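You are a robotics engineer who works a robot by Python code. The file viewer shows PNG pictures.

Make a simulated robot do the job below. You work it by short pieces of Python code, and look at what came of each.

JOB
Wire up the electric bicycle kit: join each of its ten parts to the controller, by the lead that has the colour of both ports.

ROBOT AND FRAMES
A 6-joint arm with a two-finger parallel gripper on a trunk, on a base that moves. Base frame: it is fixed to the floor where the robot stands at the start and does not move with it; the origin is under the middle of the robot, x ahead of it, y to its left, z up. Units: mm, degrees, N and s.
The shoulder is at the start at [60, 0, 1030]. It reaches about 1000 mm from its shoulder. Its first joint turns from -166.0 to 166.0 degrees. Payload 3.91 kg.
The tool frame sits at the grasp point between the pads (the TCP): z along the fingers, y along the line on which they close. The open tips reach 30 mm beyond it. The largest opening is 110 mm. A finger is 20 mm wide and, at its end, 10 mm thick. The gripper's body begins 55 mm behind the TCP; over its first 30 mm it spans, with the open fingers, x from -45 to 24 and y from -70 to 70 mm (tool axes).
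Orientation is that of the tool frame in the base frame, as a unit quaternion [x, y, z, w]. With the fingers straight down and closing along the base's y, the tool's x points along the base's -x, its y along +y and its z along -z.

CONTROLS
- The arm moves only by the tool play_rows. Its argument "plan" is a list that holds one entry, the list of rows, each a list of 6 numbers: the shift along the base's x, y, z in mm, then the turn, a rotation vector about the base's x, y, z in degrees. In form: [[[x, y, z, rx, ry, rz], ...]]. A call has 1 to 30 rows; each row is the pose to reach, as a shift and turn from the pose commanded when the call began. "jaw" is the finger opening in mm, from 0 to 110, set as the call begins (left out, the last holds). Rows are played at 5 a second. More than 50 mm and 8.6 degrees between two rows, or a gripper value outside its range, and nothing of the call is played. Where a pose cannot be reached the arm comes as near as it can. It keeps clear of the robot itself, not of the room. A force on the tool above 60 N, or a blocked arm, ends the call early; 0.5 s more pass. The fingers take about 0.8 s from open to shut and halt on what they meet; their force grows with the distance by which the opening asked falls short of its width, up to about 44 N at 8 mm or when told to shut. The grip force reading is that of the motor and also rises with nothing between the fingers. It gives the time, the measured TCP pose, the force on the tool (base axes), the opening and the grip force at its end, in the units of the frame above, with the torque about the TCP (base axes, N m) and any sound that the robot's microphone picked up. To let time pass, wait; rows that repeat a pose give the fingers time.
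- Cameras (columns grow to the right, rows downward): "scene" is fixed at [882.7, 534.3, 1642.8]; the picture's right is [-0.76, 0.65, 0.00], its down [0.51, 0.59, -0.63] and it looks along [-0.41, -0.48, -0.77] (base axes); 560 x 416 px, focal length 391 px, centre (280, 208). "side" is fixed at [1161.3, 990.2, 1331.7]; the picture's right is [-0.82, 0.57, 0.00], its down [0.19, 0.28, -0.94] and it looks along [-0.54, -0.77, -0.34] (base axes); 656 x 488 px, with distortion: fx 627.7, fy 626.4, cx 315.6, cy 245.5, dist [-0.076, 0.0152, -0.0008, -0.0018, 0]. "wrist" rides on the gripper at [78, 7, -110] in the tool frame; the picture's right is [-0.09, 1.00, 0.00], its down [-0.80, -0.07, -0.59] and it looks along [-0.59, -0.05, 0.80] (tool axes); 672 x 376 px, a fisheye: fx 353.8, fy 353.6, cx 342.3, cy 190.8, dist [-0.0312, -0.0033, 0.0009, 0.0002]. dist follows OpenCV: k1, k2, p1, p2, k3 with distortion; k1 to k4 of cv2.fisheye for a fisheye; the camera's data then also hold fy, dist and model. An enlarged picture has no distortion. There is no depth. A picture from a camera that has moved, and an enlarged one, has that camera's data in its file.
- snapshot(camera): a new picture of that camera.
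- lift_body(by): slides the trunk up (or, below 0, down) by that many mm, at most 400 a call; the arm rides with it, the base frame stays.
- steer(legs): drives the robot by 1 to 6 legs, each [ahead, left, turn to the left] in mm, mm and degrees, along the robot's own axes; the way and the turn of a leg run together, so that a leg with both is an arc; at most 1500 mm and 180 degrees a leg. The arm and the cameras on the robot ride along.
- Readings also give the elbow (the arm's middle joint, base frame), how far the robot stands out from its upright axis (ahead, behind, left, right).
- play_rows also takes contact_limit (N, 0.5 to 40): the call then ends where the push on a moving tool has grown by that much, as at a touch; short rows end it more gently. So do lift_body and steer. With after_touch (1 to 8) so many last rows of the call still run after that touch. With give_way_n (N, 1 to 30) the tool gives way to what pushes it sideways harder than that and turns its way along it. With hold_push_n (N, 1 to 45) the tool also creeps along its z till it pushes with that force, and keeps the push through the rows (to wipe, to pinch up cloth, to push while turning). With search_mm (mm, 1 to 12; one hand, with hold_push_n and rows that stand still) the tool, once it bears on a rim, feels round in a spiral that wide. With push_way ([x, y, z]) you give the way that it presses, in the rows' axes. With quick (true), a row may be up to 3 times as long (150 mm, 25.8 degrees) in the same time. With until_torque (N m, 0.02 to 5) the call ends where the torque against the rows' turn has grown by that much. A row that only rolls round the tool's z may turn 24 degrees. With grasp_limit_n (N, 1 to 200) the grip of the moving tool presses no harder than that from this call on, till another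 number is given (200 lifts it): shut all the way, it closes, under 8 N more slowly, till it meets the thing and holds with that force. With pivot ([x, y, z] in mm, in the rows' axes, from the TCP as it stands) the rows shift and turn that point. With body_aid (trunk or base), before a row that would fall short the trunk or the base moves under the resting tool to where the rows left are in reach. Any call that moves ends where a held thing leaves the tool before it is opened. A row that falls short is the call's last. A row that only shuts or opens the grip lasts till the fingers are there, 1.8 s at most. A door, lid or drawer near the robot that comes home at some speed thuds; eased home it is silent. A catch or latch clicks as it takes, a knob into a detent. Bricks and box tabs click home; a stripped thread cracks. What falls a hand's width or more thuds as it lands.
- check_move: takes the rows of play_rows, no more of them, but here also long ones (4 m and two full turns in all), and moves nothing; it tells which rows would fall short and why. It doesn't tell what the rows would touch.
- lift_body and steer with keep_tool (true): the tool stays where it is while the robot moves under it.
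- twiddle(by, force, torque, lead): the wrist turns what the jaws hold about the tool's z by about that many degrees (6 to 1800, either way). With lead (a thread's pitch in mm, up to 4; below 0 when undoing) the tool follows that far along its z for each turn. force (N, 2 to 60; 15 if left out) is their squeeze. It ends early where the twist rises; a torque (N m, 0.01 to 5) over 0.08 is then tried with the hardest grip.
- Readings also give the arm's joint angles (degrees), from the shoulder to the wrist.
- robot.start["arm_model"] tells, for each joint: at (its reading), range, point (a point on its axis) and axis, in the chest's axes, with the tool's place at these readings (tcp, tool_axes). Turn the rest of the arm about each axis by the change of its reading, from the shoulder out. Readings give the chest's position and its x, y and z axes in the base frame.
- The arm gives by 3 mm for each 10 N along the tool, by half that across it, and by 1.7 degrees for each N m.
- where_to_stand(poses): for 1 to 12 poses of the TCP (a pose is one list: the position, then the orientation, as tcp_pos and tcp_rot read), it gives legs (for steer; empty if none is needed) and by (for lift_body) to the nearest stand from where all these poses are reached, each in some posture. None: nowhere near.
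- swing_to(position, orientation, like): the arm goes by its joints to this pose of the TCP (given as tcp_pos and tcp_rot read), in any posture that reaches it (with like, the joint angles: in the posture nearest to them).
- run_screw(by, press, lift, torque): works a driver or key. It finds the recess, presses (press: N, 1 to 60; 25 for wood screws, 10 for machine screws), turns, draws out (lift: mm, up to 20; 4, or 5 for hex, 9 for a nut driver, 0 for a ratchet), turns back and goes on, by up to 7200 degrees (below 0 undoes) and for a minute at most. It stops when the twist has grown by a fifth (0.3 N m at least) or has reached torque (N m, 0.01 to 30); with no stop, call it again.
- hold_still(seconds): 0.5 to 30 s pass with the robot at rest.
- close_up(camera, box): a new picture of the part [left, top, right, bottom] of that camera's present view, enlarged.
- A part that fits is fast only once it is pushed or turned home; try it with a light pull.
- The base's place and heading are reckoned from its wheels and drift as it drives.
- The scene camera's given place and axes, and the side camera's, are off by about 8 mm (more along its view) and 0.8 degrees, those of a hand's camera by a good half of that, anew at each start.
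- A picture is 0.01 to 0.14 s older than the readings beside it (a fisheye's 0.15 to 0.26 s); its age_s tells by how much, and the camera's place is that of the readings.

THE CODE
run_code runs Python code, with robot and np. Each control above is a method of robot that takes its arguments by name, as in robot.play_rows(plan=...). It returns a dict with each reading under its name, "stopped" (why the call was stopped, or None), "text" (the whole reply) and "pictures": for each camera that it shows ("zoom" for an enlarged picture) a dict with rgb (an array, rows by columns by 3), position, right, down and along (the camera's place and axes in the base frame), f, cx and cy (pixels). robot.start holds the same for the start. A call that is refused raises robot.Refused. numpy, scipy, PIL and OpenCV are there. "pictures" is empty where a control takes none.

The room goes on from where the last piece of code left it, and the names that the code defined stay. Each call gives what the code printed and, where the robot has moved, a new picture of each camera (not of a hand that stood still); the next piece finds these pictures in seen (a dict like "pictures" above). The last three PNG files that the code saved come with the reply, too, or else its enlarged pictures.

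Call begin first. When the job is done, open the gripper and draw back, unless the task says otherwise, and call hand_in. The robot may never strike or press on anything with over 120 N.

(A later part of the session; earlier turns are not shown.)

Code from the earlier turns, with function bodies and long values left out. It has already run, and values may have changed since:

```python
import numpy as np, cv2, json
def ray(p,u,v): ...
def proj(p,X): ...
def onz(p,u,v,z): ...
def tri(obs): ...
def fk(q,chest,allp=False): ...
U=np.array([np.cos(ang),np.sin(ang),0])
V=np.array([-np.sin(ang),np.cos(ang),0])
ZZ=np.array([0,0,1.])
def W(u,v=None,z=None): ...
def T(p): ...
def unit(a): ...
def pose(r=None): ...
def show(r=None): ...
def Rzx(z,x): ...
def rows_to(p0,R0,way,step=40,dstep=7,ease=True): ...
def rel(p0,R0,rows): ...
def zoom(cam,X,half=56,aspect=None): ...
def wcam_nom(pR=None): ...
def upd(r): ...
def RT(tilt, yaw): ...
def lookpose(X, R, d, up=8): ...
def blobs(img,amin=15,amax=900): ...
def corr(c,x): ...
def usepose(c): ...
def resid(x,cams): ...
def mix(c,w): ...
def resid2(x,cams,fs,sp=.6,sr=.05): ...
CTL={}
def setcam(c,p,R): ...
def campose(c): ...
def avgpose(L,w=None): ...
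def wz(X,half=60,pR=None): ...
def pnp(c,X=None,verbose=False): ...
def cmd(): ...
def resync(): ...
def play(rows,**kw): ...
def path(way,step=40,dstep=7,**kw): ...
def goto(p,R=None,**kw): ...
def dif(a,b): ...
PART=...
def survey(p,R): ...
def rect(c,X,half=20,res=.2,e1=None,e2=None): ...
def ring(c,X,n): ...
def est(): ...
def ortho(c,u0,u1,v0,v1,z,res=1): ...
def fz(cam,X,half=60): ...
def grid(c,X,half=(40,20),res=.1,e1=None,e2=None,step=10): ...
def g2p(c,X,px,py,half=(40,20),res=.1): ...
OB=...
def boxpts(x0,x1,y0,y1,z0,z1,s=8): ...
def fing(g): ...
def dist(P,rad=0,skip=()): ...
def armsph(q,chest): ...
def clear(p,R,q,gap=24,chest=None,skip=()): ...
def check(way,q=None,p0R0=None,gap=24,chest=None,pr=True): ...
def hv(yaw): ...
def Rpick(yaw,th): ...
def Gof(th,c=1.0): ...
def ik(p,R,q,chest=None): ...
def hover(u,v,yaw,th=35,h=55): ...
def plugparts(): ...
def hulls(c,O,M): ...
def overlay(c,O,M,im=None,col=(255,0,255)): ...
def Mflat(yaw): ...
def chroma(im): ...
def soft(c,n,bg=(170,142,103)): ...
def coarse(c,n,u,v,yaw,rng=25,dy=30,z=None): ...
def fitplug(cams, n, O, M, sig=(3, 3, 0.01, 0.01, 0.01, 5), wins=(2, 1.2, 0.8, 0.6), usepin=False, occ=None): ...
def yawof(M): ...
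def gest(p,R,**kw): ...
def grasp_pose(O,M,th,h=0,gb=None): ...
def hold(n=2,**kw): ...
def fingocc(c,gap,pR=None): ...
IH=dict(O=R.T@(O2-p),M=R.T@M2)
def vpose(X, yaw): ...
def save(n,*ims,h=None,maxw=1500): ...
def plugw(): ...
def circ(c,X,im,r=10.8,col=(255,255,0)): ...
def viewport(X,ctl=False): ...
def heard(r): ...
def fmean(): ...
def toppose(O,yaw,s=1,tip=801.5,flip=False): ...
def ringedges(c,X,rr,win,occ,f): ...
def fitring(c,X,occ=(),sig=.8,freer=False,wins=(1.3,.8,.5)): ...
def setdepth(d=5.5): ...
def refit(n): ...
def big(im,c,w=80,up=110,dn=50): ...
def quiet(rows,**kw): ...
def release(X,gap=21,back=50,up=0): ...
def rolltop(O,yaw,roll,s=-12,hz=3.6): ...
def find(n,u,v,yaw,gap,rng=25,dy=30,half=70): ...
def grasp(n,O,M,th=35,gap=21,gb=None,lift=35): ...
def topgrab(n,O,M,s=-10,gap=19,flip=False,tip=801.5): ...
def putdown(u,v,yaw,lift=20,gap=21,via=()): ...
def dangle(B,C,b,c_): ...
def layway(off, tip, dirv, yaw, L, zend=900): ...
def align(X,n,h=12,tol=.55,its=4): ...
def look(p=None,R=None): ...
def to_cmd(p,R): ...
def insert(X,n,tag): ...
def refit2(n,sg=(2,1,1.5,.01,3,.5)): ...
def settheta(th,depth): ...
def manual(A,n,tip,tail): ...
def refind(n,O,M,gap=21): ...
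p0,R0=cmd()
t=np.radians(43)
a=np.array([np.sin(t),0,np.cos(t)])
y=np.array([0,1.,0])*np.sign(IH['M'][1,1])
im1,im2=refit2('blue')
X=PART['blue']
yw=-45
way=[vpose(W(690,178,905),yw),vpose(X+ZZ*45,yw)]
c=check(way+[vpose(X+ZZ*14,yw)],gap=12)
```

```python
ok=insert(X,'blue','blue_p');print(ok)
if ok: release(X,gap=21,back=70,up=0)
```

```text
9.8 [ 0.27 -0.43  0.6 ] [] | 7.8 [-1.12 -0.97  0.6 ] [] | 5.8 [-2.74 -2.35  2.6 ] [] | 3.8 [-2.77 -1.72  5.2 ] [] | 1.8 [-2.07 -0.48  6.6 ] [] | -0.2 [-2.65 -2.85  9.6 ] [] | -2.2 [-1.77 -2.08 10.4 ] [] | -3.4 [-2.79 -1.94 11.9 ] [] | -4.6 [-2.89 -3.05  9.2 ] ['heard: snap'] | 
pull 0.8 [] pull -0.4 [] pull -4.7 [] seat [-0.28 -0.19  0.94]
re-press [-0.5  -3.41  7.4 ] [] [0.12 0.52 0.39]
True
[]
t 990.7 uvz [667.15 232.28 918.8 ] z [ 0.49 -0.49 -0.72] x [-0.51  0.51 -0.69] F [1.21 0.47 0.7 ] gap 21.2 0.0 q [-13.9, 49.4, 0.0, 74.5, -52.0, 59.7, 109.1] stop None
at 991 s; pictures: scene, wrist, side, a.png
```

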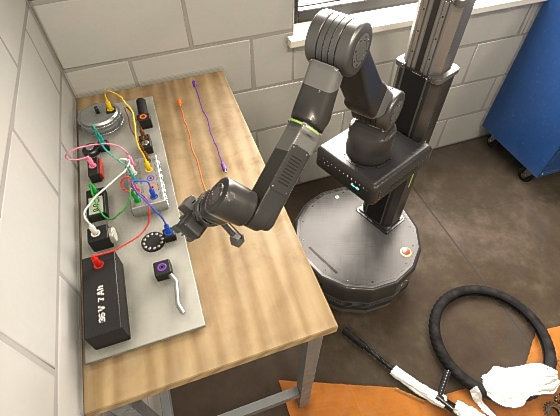

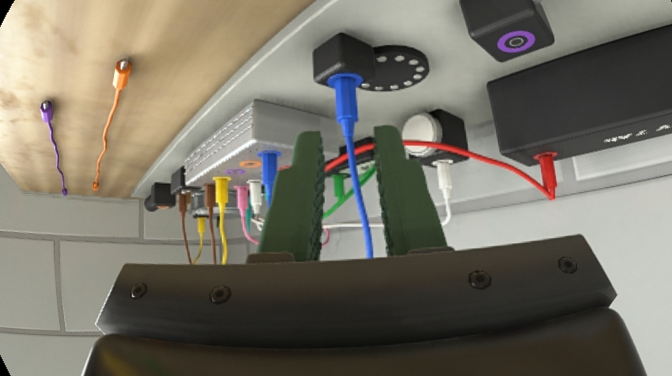

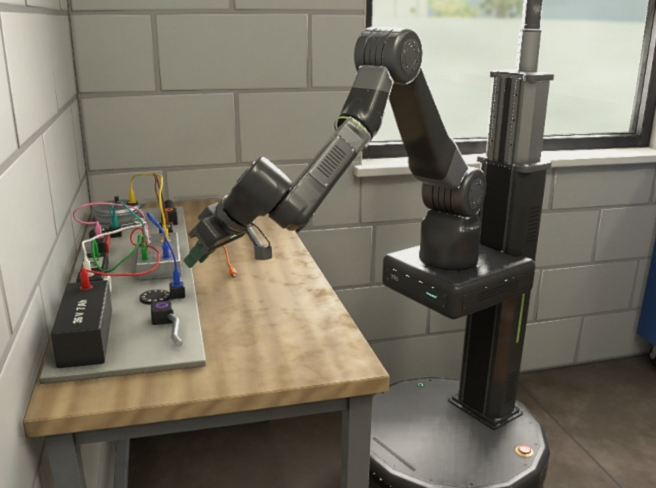

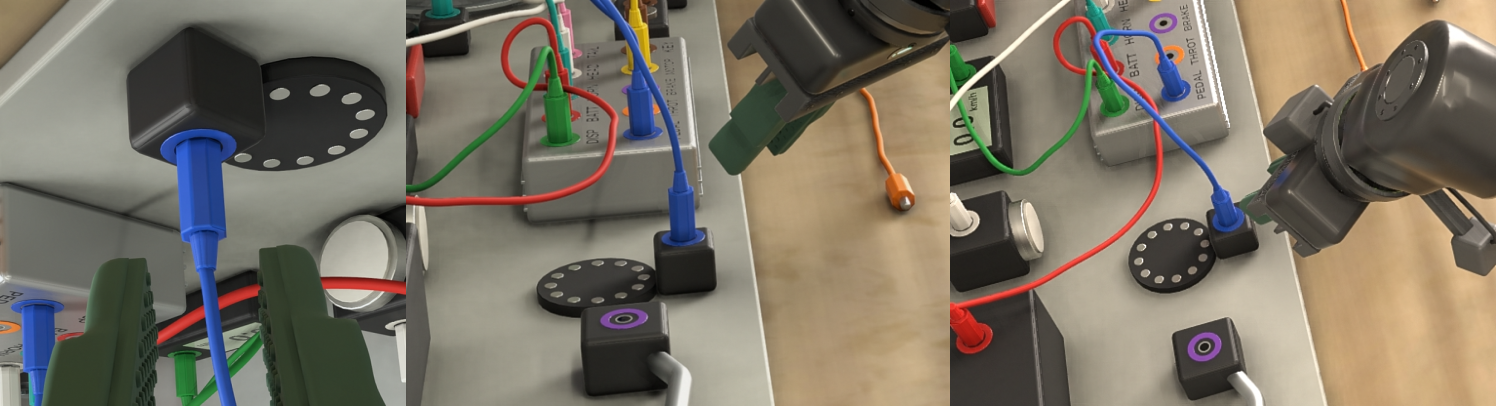

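```python
OB.pop('bluloop',None);OB['bluarch']=(708,775,40,190,0,975)
p0,R0=cmd()
ph,Rh=hover(520,-35,90,35,55)
way=[(W(600,230,980),R0),(W(540,80,1000),RT(10,-70)),(ph+ZZ*60,Rpick(90,70)),(ph+ZZ*10,Rh),(ph,Rh)]
c=check(way,gap=21)
if c['ok']:
    path(way,step=35,dstep=7,jaw=21);show()
    O,M,im=find('purple',520,-17,90,21);save('a',im,fz('scene',W(650,0,850),150),h=500)
```

```text
chk err 0.0 margin 27 step 4 min|q6| 60 [(39.7, 'bluarch'), (78.4, 'table'), (107.9, 'yelarch')] qend [44. 46.  0. 78. 49. 87. 50.]
t 996.0 uvz [521.01 -52.12 882.4 ] z [ 0.    0.82 -0.57] x [-0.    0.57  0.82] F [ 0.65  0.25 -0.3 ] gap 21.2 0.1 q [44.0, 46.1, 0.0, 77.8, 49.2, 86.5, 49.9] stop None
fit [-1.63 -0.06  0.    0.    0.   -0.43] n 120 mean -0.36 med|r| 0.37
purple [521.06 -12.63 805.5 ] 89.56618193376931
at 997 s; pictures: scene, wrist, side, a.png
```

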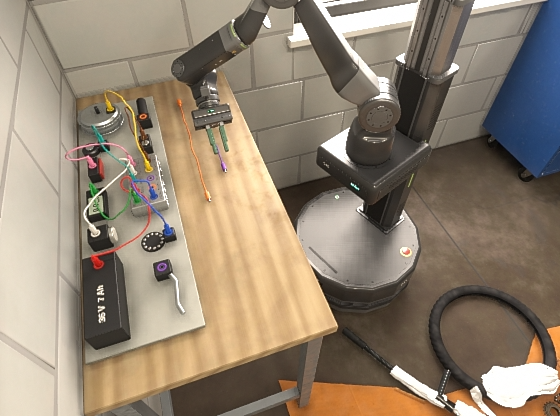

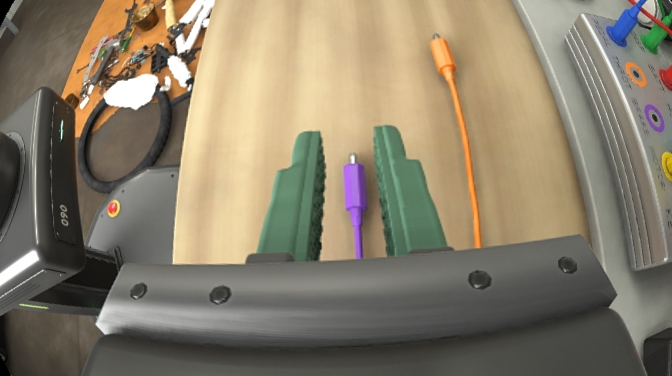

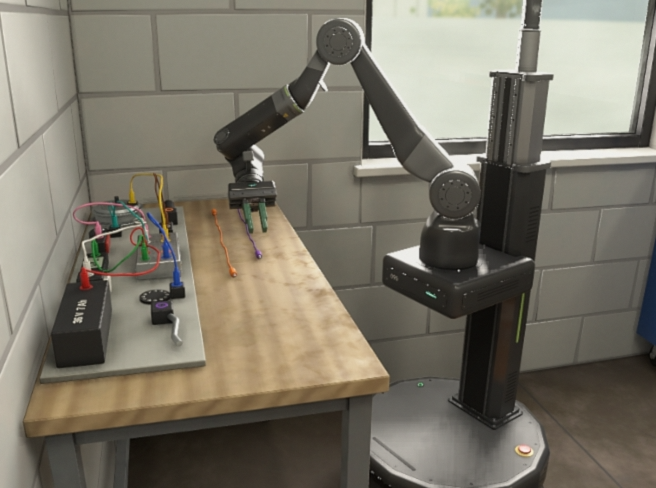

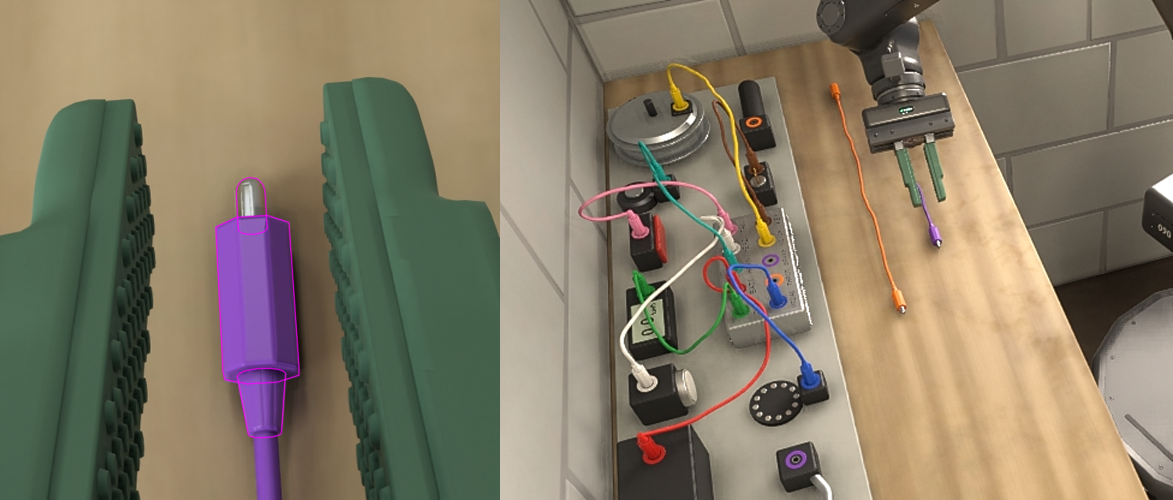

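```python
ok=grasp('purple',O,M,th=35,gap=21,lift=35);print(ok)
print('tipclear',IH['M'][:,0]@(IH['O']-[10,0,30]),IH['O'],IH['M'][:,0])
```

```text
chk err 0.1 margin 28 step 2 min|q6| 82 [(0.0, 'table'), (22.3, 'table'), (53.1, 'table')] qend [43. 52.  0. 78. 50. 82. 45.]
fit [ 0.23 -0.46  0.    0.    0.   -0.09] n 122 mean -0.31 med|r| 0.44
STOPPED stopped in row 6: the force on the tool changed by as much a
corner z 799.5 F [0.21 0.29 0.3 ]
fit [-0.9   0.68  0.15  0.   -0.    0.02] n 121 mean 0.06 med|r| 0.44
in hand before [ 3.93 -0.72 39.43] [ 0.57 -0.    0.82] depth 6.04
gap 11.2 44.3
t 1003.9 uvz [520.45 -47.08 861.2 ] z [ 0.01  0.82 -0.57] x [0.01 0.57 0.82] F [ 0.37 -0.39  0.4 ] gap 11.2 43.6 q [43.6, 48.2, 0.0, 78.4, 49.8, 84.7, 48.6] stop None
fit [-0.16  0.03 -0.   -0.    0.    0.15] n 37 mean 0.12 med|r| 0.24
IH [ 3.4   0.07 39.61] [ 0.57 -0.    0.82] depth 5.50
True
tipclear 4.107909253860911 [ 3.4   0.07 39.61] [ 0.57 -0.    0.82]
at 1004 s; pictures: scene, wrist, side, a.png
```

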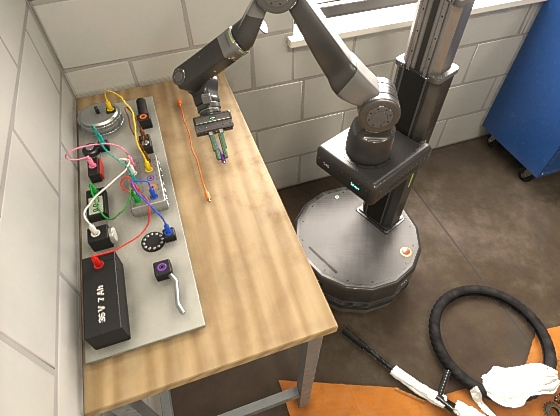

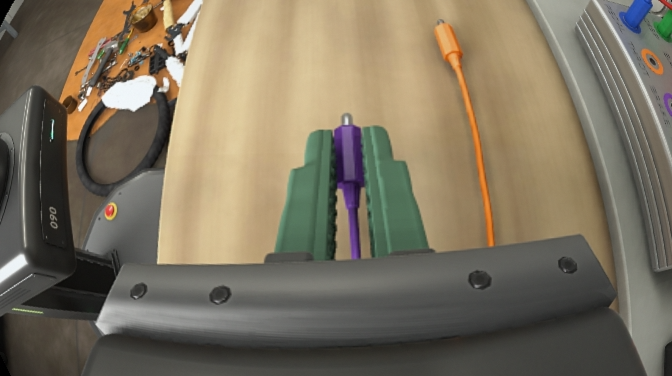

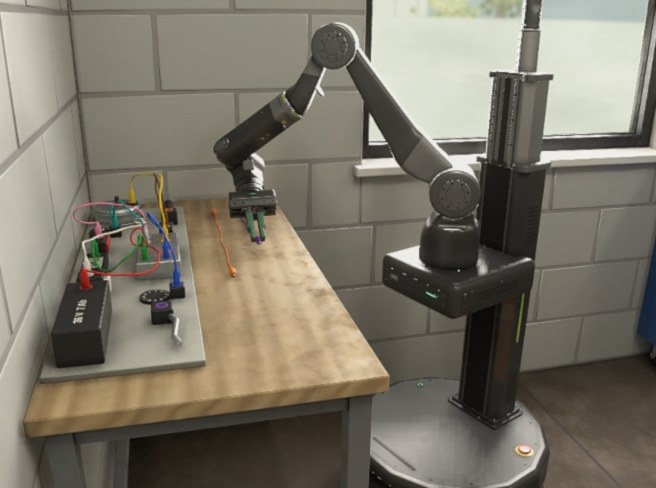

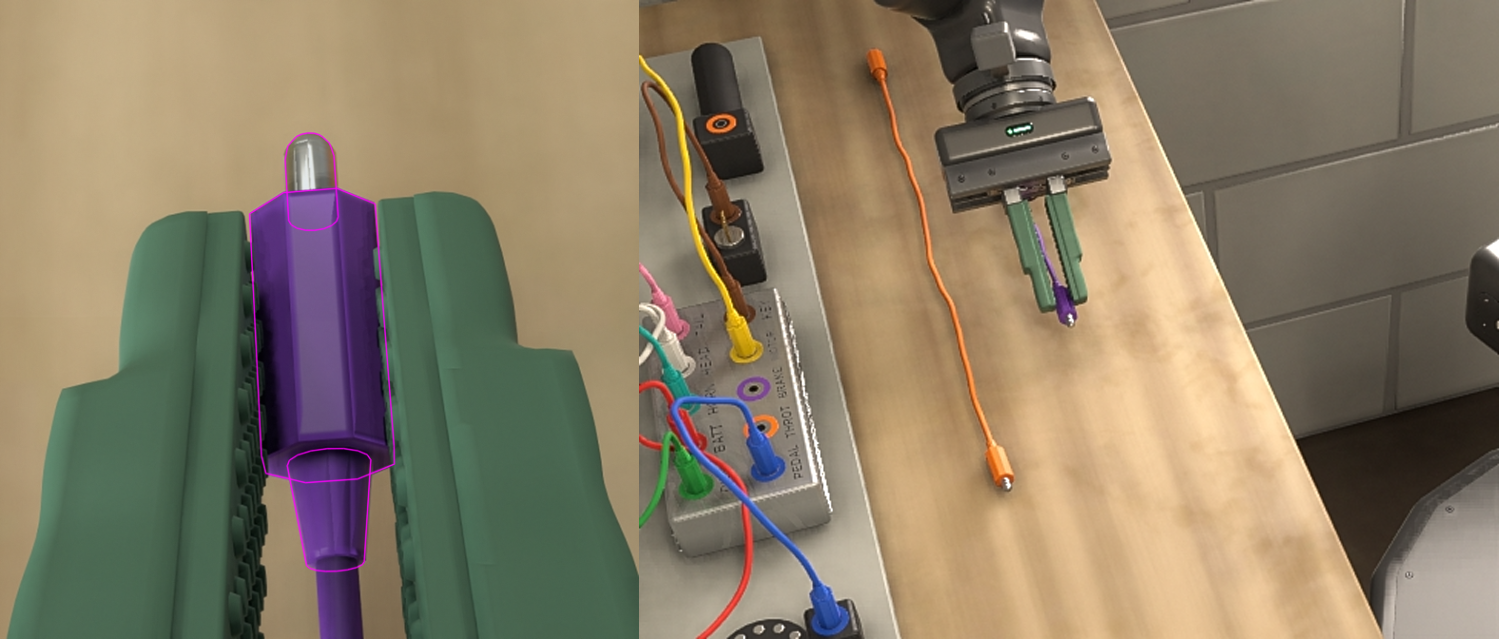

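```python
X=CTL['purple'];yw=-5
p0,R0=cmd()
way=[(p0+ZZ*40,R0),vpose(W(521,-5,930),-90),vpose(W(535,-5,1010),-50),vpose(W(640,-5,960),-15),vpose(X+ZZ*45-U*35,yw)]
c=check(way+[vpose(X+ZZ*35,yw),vpose(X+ZZ*14,yw),vpose(X,yw)],gap=12)
if c['err']<1 and c['mar']>3 and c['st']<20:
    path(way,step=25,dstep=6);upd(robot.hold_still(seconds=.5));look();show()
    save('a',fz('side',W(680,-50,870),110),fz('scene',W(640,-100,850),130),h=520)
```

```text
chk err 0.0 margin 28 step 7 min|q6| 20 [(3.9, 'ctl'), (2.7, 'bluarch'), (36.1, 'bluarch')] qend [ 16.  44.   0.  83. -17.  20.  25.]
t 1012.4 uvz [676.73  -5.34 931.6 ] z [ 0.57 -0.05 -0.82] x [-0.82  0.07 -0.57] F [-0.45  0.04 -0.6 ] gap 11.2 44.0 q [15.8, 36.5, 0.0, 86.8, -15.5, 23.1, 22.9] stop None
at 1012 s; pictures: scene, wrist, side, a.png
```

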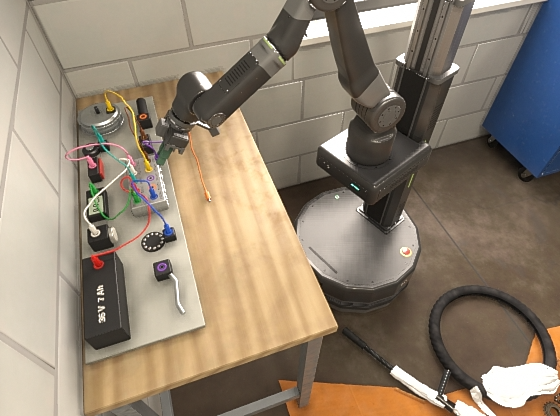

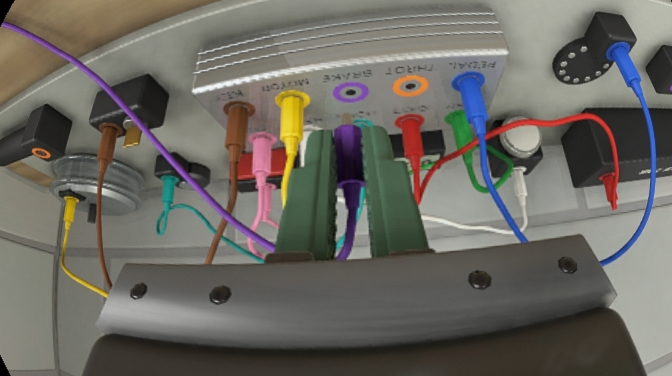

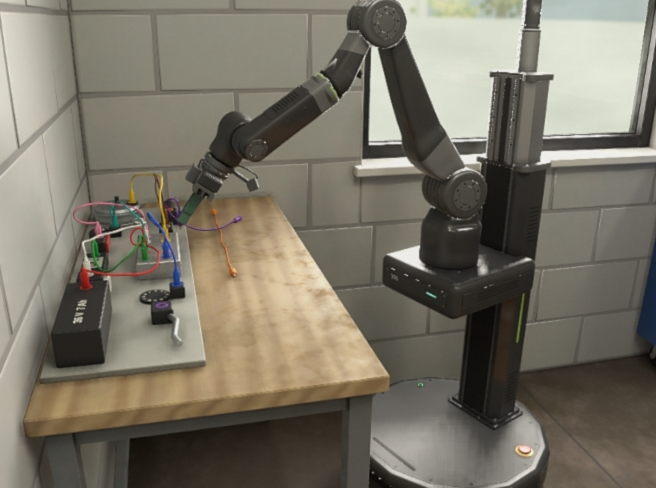

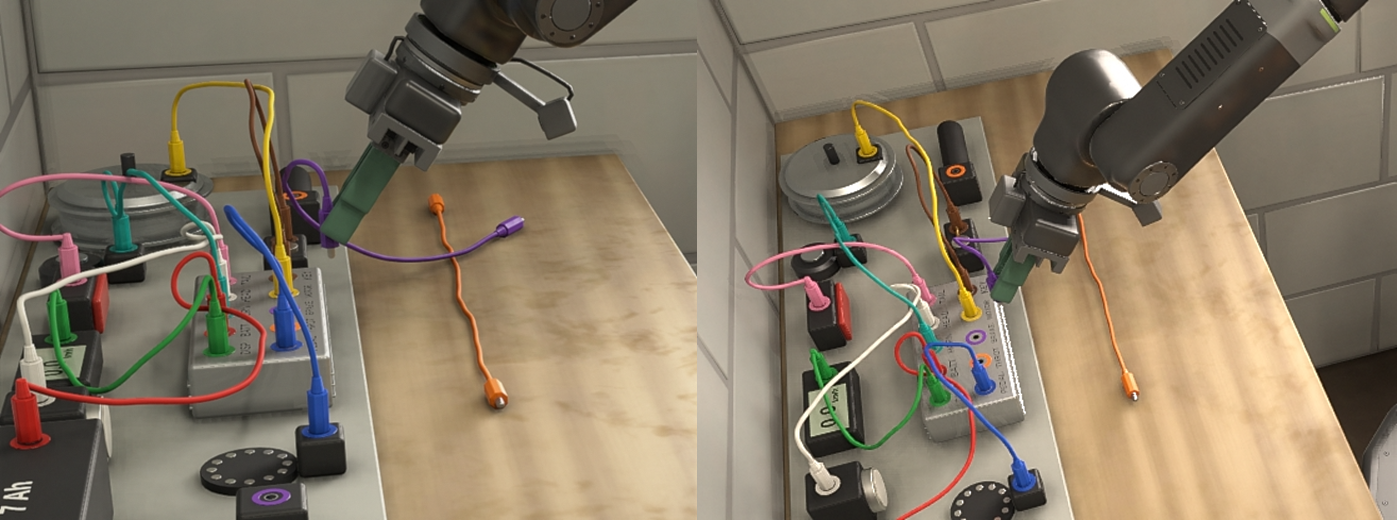

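```python
path([vpose(X+ZZ*30,yw),vpose(X+ZZ*14,yw)],step=10,contact_limit=4);show()
align(X,'purple')
```

```text
t 1014.9 uvz [711.58  -4.48 900.7 ] z [ 0.57 -0.05 -0.82] x [-0.82  0.07 -0.57] F [-0.52 -0.31  0.6 ] gap 11.2 44.4 q [16.1, 42.7, 0.0, 81.7, -15.8, 21.9, 23.0] stop None
ring shift [ 0.6   0.19 -0.15] bias [ 0.28 -0.   -0.  ] n 163 med 0.45
err [-0.59  0.77 14.86] axis [-0. -0. -1.]
ring shift [ 0.18 -0.16 -0.37] bias [ 0.28 -0.   -0.  ] n 155 med 0.42
err [-0.79 -0.06 11.87] axis [-0. -0. -1.]
ring shift [ 0.06  0.92 -0.08] bias [ 0.27 -0.    0.  ] n 156 med 0.41
err [-0.07  0.12 12.17] axis [-0. -0. -1.]
at 1018 s; pictures: scene, wrist, side, a.png
```

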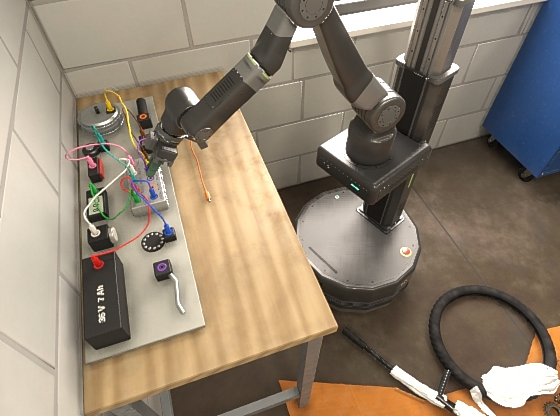

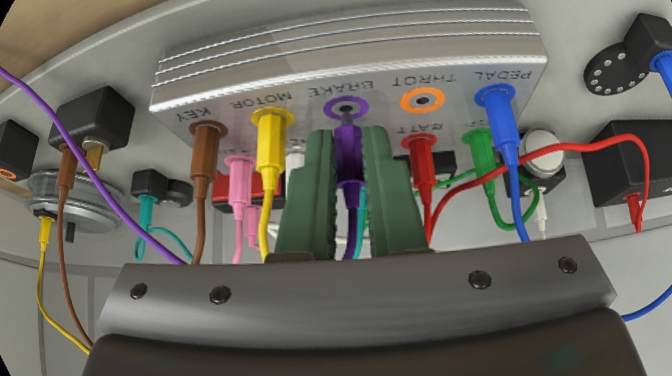

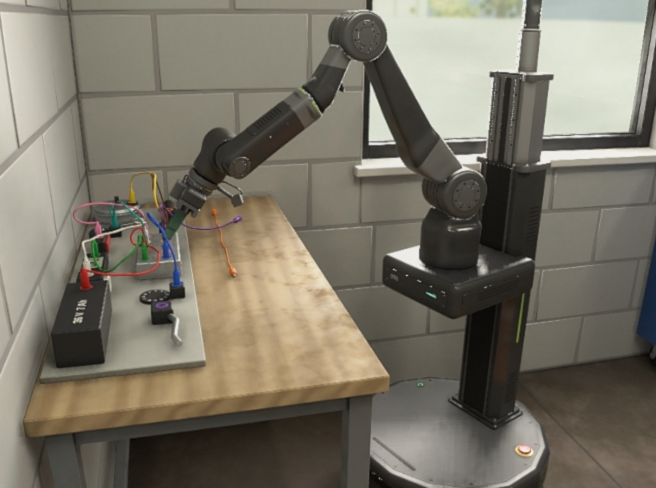

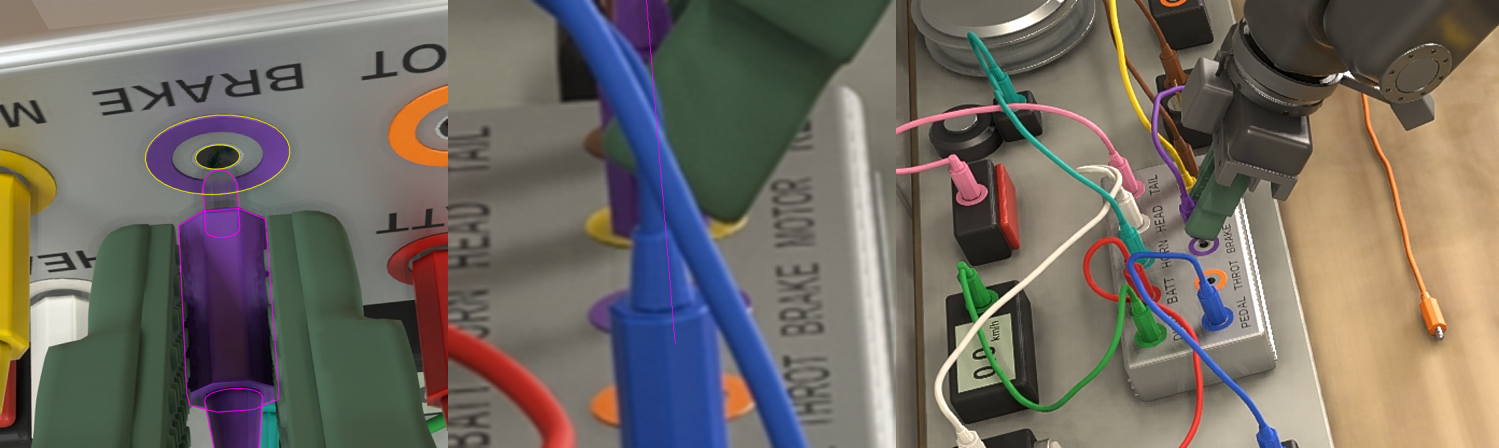

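```python
ok=insert(X,'purple','purple_c');print(ok)
if ok: release(X,gap=19,back=70,up=0)
```

```text
10.2 [ 0.59  0.98 -0.8 ] [] | 8.2 [0.09 0.04 1.4 ] [] | 6.2 [-0.11  0.28  4.3 ] [] | 4.2 [-0.52 -0.31  5.  ] [] | 2.2 [-1.1  -0.75  6.8 ] [] | 0.2 [-1.83 -0.82  8.9 ] [] | -1.8 [-0.63 -1.42  7.5 ] [] | -3.8 [-0.9  -0.45  8.8 ] ['heard: snap'] | 
pull 2.5 [] pull 2.6 [] pull -0.7 [] pull -3.0 [] seat [-0.15 -0.4   0.38]
re-press [-1.5  -1.12  4.2 ] [] [ 0.83 -1.16 -0.31]
True
[]
t 1033.8 uvz [671.9   -1.74 941.8 ] z [ 0.57 -0.05 -0.82] x [-0.81  0.07 -0.58] F [ 0.23  0.52 -0.6 ] gap 18.8 0.1 q [15.5, 35.1, 0.0, 87.1, -14.9, 23.8, 22.3] stop None
at 1034 s; pictures: scene, wrist, side, a.png
```

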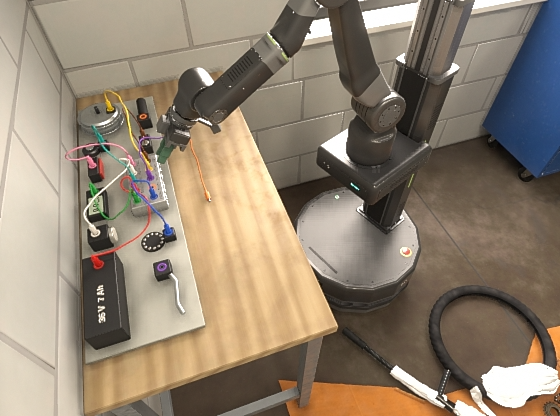

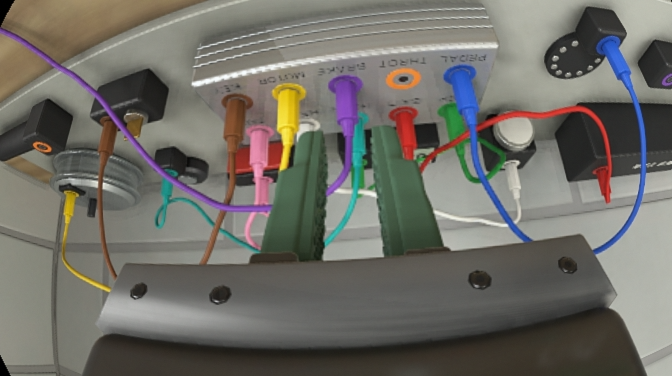

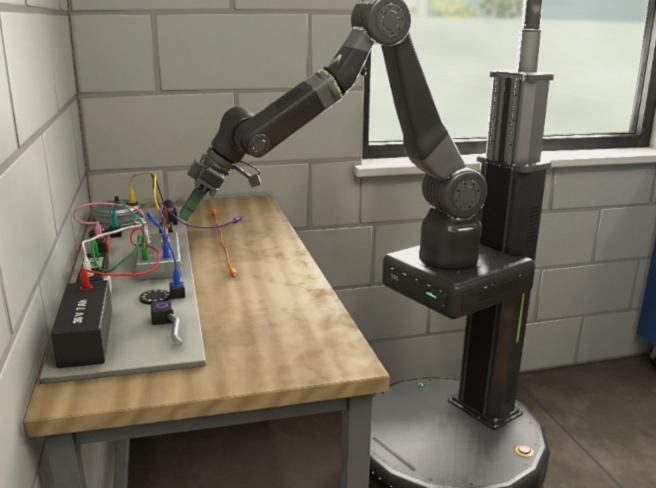

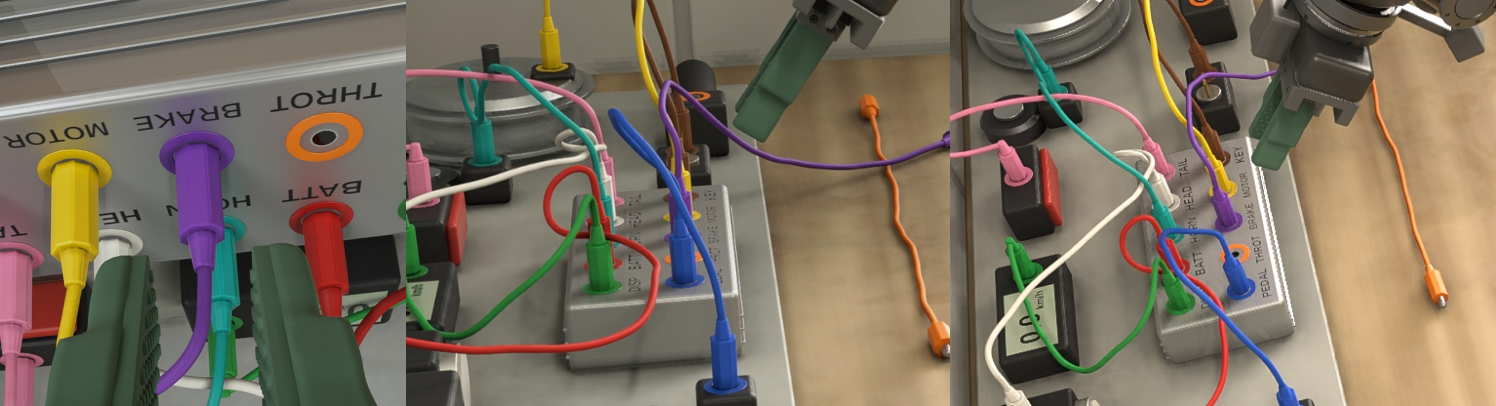

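```python
OB['purp1']=(690,740,-150,0,0,950);OB['purp2']=(640,690,-240,-100,0,880)
p0,R0=cmd()
ph,Rh=hover(591,64,90,35,55)
way=[(W(630,10,1000),R0),(W(590,50,1010),RT(5,-70)),(ph+ZZ*60,Rpick(90,70)),(ph+ZZ*10,Rh),(ph,Rh)]
c=check(way,gap=21)
if c['ok']:
    path(way,step=35,dstep=7,jaw=21);show()
    O,M,im=find('orange',591,82,90,21);save('a',im,fz('scene',W(650,-50,850),150),h=500)
```

```text
chk err 0.0 margin 33 step 5 min|q6| 24 [(4.2, 'purp1'), (29.0, 'purp1'), (54.3, 'purp2')] qend [32. 49.  0. 71. 54. 81. 59.]
t 1039.3 uvz [589.98  47.14 880.7 ] z [-0.    0.82 -0.58] x [-0.    0.58  0.82] F [0.27 0.96 0.2 ] gap 21.5 0.2 q [32.1, 48.8, 0.0, 71.3, 54.2, 80.9, 59.1] stop None
fit [-2.1   0.38  0.    0.    0.   -0.48] n 120 mean -1.09 med|r| 0.72
orange [591.52  83.93 805.5 ] 92.52317327014288
at 1040 s; pictures: scene, wrist, side, a.png
```

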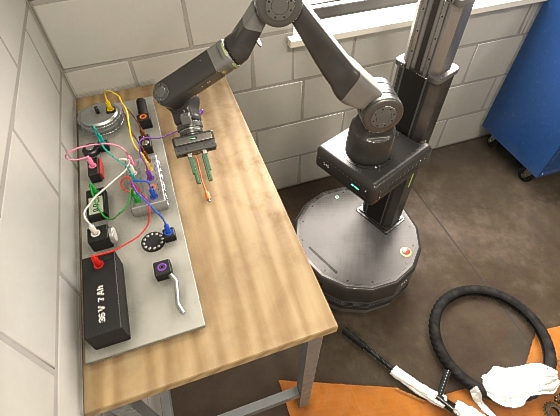

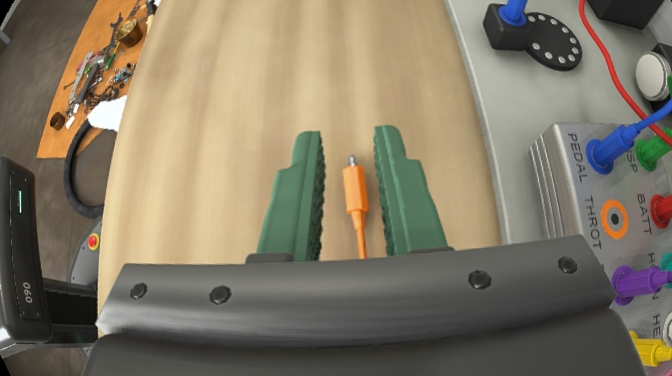

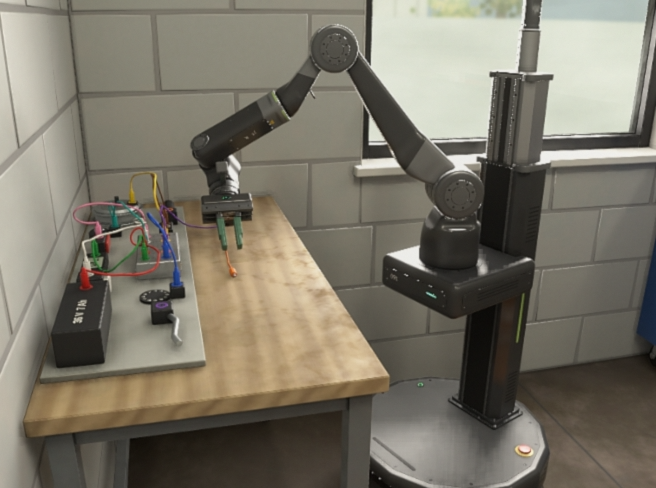

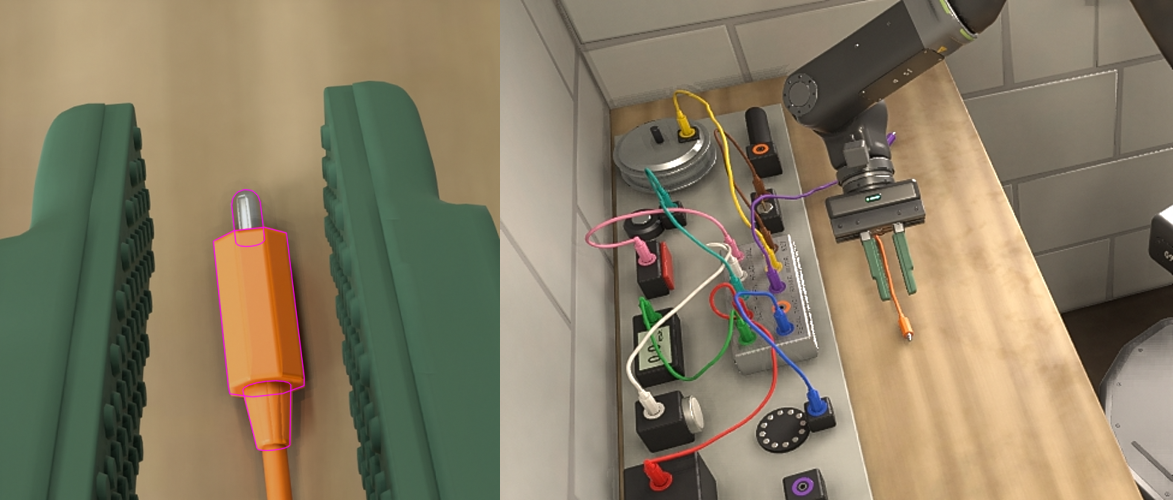

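```python
ok=grasp('orange',O,M,th=35,gap=21,lift=30);print(ok)
print('tipclear',IH['M'][:,0]@(IH['O']-[10,0,30]),IH['O'],IH['M'][:,0])
```

```text
chk err 0.1 margin 34 step 2 min|q6| 80 [(0.4, 'table'), (22.1, 'purp1'), (13.5, 'purp2')] qend [32. 55.  0. 70. 54. 80. 54.]
fit [-0.4  -0.45  0.    0.    0.   -0.16] n 121 mean -0.59 med|r| 0.61
STOPPED stopped in row 7: the force on the tool changed by as much a
corner z 800.2 F [ 0.03 -0.63 -0.6 ]
fit [ 0.22 -0.28  1.07  0.    0.    0.24] n 118 mean -0.08 med|r| 0.51
in hand before [ 4.62 -0.34 40.07] [ 0.57 -0.01  0.82] depth 6.22
gap 11.3 44.0
t 1047.5 uvz [594.93  49.6  855.9 ] z [-0.03  0.82 -0.58] x [-0.02  0.58  0.82] F [ 0.12 -0.6  -0.3 ] gap 11.3 44.1 q [31.6, 52.1, 0.0, 70.1, 53.9, 81.0, 56.5] stop None
fit [ 0.52 -0.24  0.   -0.    0.   -0.72] n 38 mean 0.04 med|r| 0.20
IH [ 4.33  0.34 40.92] [0.57 0.01 0.82] depth 5.50
True
tipclear 5.709092414906731 [ 4.33  0.34 40.92] [0.57 0.01 0.82]
at 1048 s; pictures: scene, wrist, side, a.png
```

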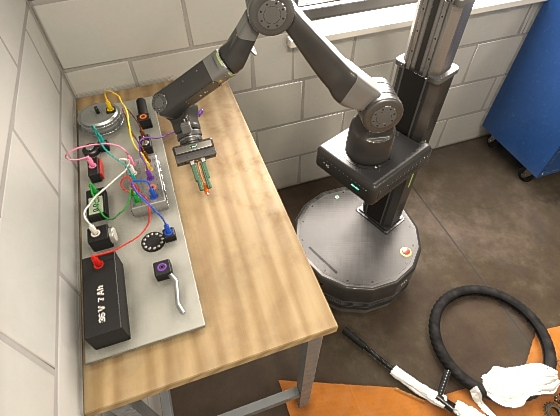

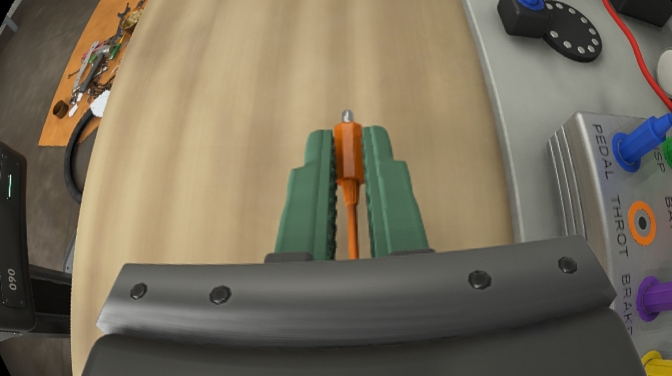

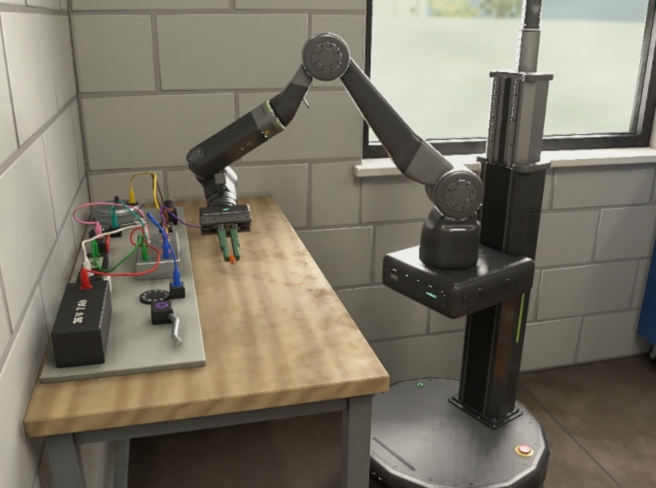

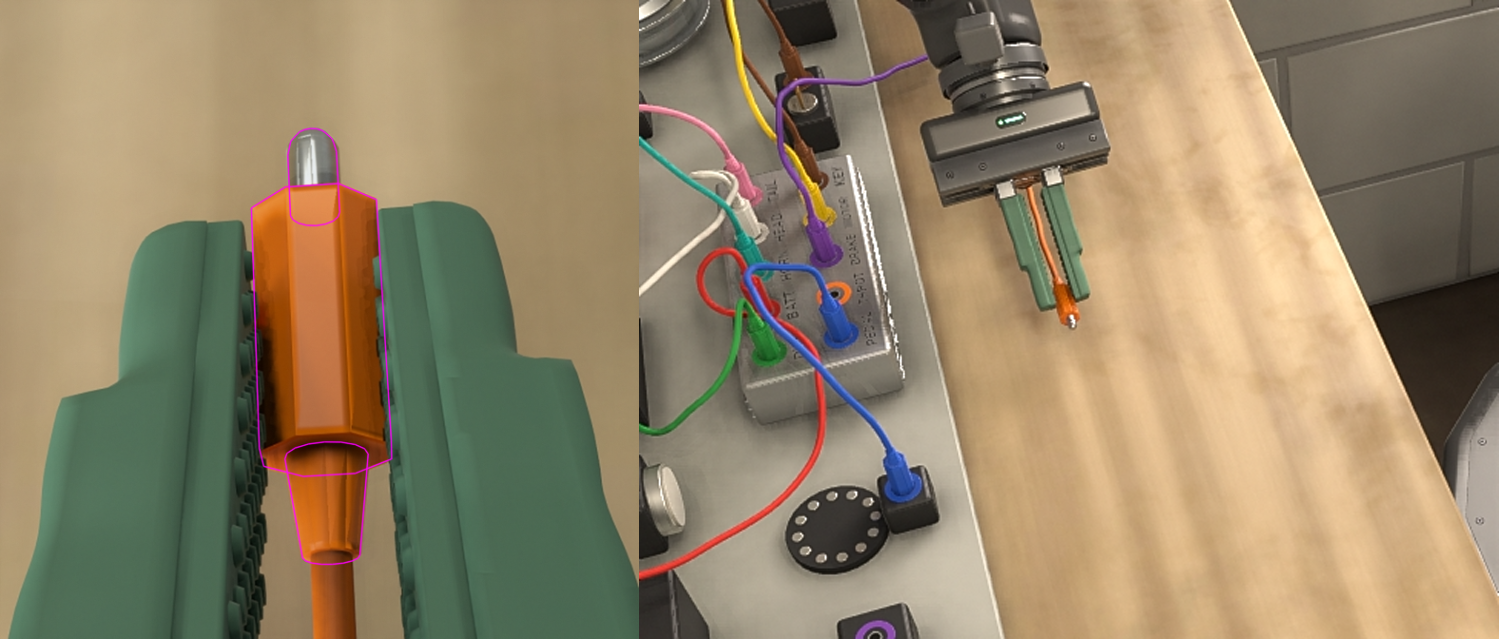

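```python
X=CTL['orange'];yw=-3
p0,R0=cmd()
way=[(p0+ZZ*40,R0),vpose(W(595,55,890),-87),vpose(W(635,35,900),-25),vpose(X+ZZ*45-U*40,yw)]
c=check(way+[vpose(X+ZZ*30,yw),vpose(X+ZZ*14,yw),vpose(X,yw)],gap=12)
c=check(way,gap=12)
if c['err']<1 and c['mar']>3 and c['st']<20:
    path(way,step=20,dstep=6);upd(robot.hold_still(seconds=.5));look();show()
    save('a',fz('side',W(680,-50,870),110),fz('scene',W(640,-100,850),130),h=520)
```

```text
chk err 0.0 margin 31 step 11 min|q6| 20 [(-14.5, 'bluarch'), (-7.2, 'bluarch'), (26.3, 'bluarch')] qend [ 13.  44.   0.  84. -22.  20.  30.]
chk err 0.0 margin 31 step 11 min|q6| 22 [(10.9, 'bluarch'), (22.5, 'purp1'), (48.0, 'purp2')] qend [ 12.  36.   0.  89. -20.  23.  28.]
t 1055.7 uvz [671.49  31.67 933.5 ] z [ 0.57 -0.04 -0.82] x [-0.82  0.04 -0.57] F [-0.82 -0.1  -1.2 ] gap 11.3 43.7 q [12.0, 35.8, 0.0, 88.7, -20.9, 22.4, 29.5] stop None
at 1056 s; pictures: scene, wrist, side, a.png
```

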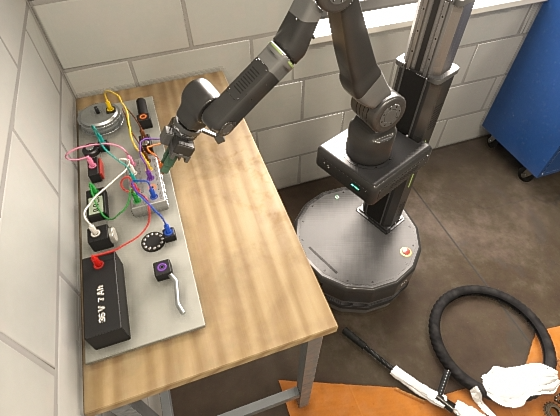

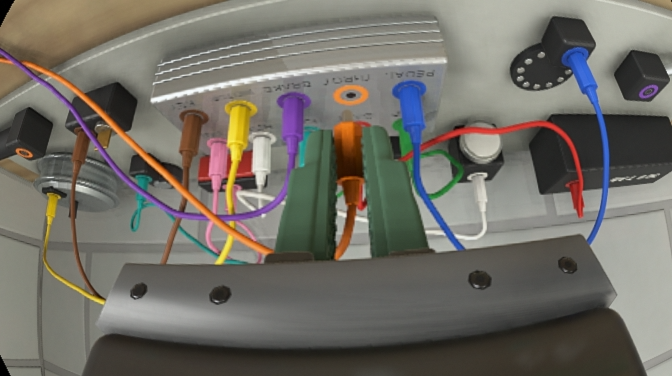

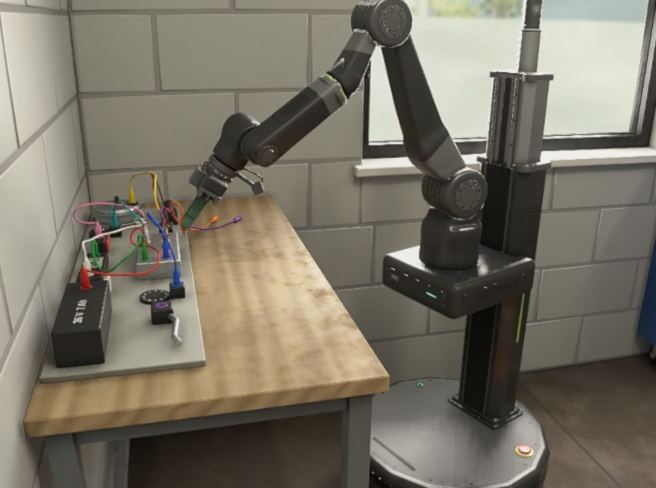

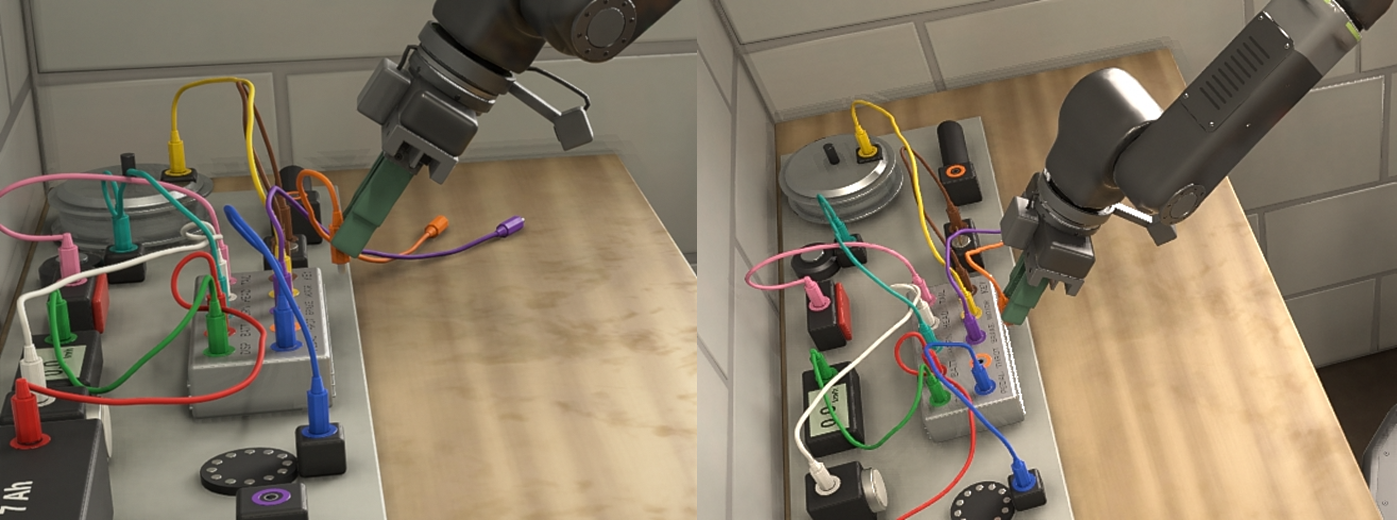

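```python
path([vpose(X+ZZ*24-U*20,yw),vpose(X+ZZ*20,yw),vpose(X+ZZ*14,yw)],step=10,contact_limit=4);show()
align(X,'orange')
```

```text
t 1058.3 uvz [710.56  31.06 903.  ] z [ 0.57 -0.05 -0.82] x [-0.82  0.04 -0.57] F [-0.06 -0.67 -0.4 ] gap 11.3 44.0 q [12.6, 42.6, 0.0, 82.7, -20.7, 21.5, 28.9] stop None
ring shift [ 0.41 -0.53  0.54] bias [ 0.18 -0.    0.  ] n 160 med 0.37
err [-1.12  1.19 14.37] axis [ 0.  0. -1.]
ring shift [ 0.21  0.36 -0.61] bias [ 0.16 -0.   -0.  ] n 154 med 0.41
err [-0.54 -0.26 11.95] axis [ 0.  0. -1.]
ring shift [ 0.26  0.39 -0.68] bias [ 0.22 -0.   -0.  ] n 155 med 0.38
err [-0.55 -0.18 12.06] axis [ 0.  0. -1.]
ring shift [1.04 0.17 0.32] bias [ 0.19 -0.   -0.  ] n 156 med 0.42
err [ 0.46 -0.04 11.88] axis [ 0.  0. -1.]
at 1062 s; pictures: scene, wrist, side, a.png
```

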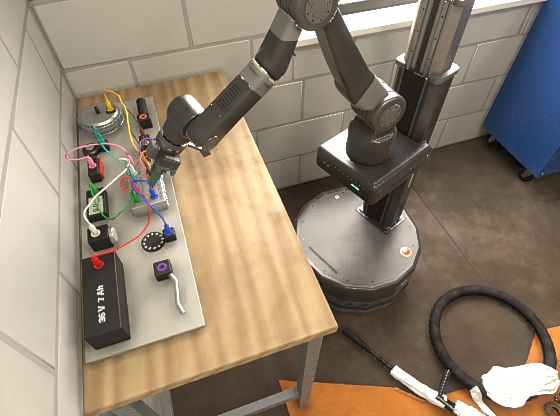

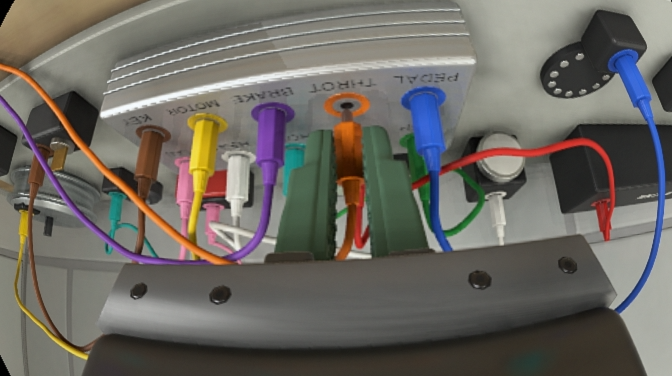

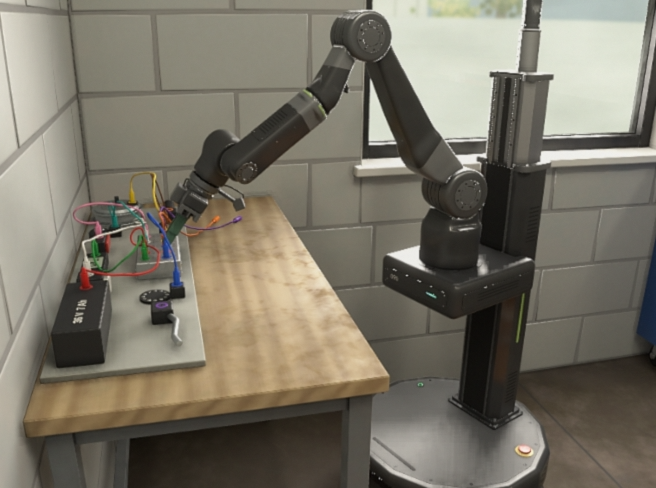

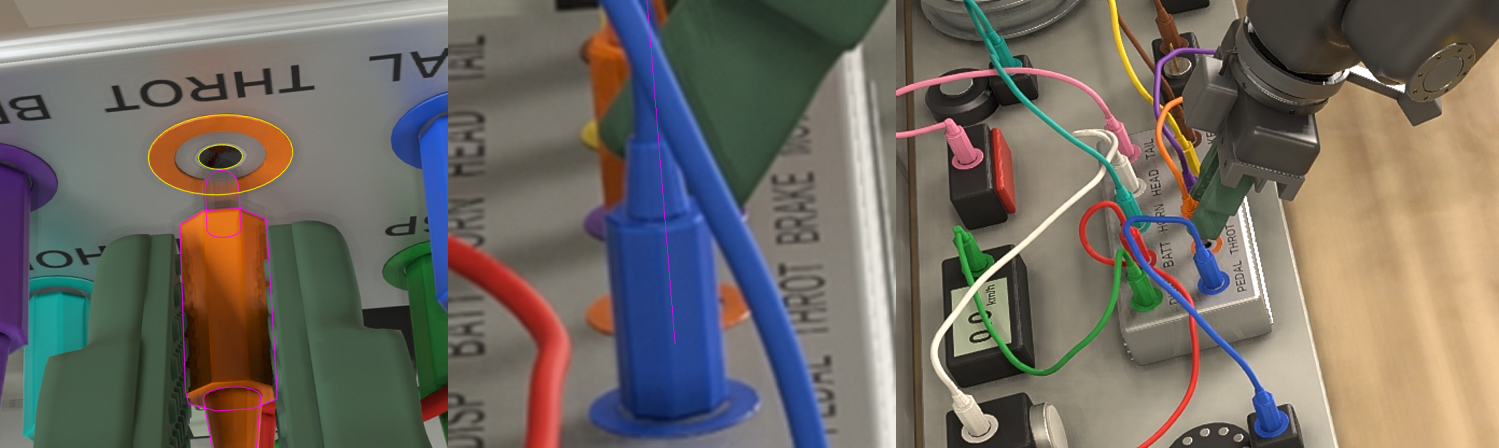

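```python
ok=insert(X,'orange','orange_c');print(ok)
if ok: release(X,gap=19,back=80,up=0)
```

```text
9.9 [ 0.58 -0.95 -0.8 ] [] | 7.9 [-1.25 -0.38  0.1 ] [] | 5.9 [ 0.37 -0.39  2.8 ] [] | 3.9 [-1.84  0.04  4.7 ] [] | 1.9 [-0.16 -0.7   7.7 ] [] | -0.1 [-2.87 -0.9   9.1 ] [] | -2.1 [-3.74 -0.59 11.9 ] [] | -3.3 [-3.68 -0.46  9.9 ] [] | -4.5 [-1.26 -1.45  9.3 ] ['heard: snap'] | 
pull 2.5 [] pull 2.5 [] pull 0.0 [] pull -3.4 [] seat [ 0.46 -0.63  0.44]
re-press [-1.63 -1.6   4.7 ] [] [ 1.36  0.02 -0.18]
True
[]
t 1078.9 uvz [665.45  34.8  950.9 ] z [ 0.57 -0.04 -0.82] x [-0.82  0.04 -0.58] F [ 0.07 -0.72 -0.3 ] gap 19.1 0.1 q [11.6, 33.8, 0.0, 88.1, -18.9, 24.9, 27.3] stop None
at 1079 s; pictures: scene, wrist, side, a.png
```

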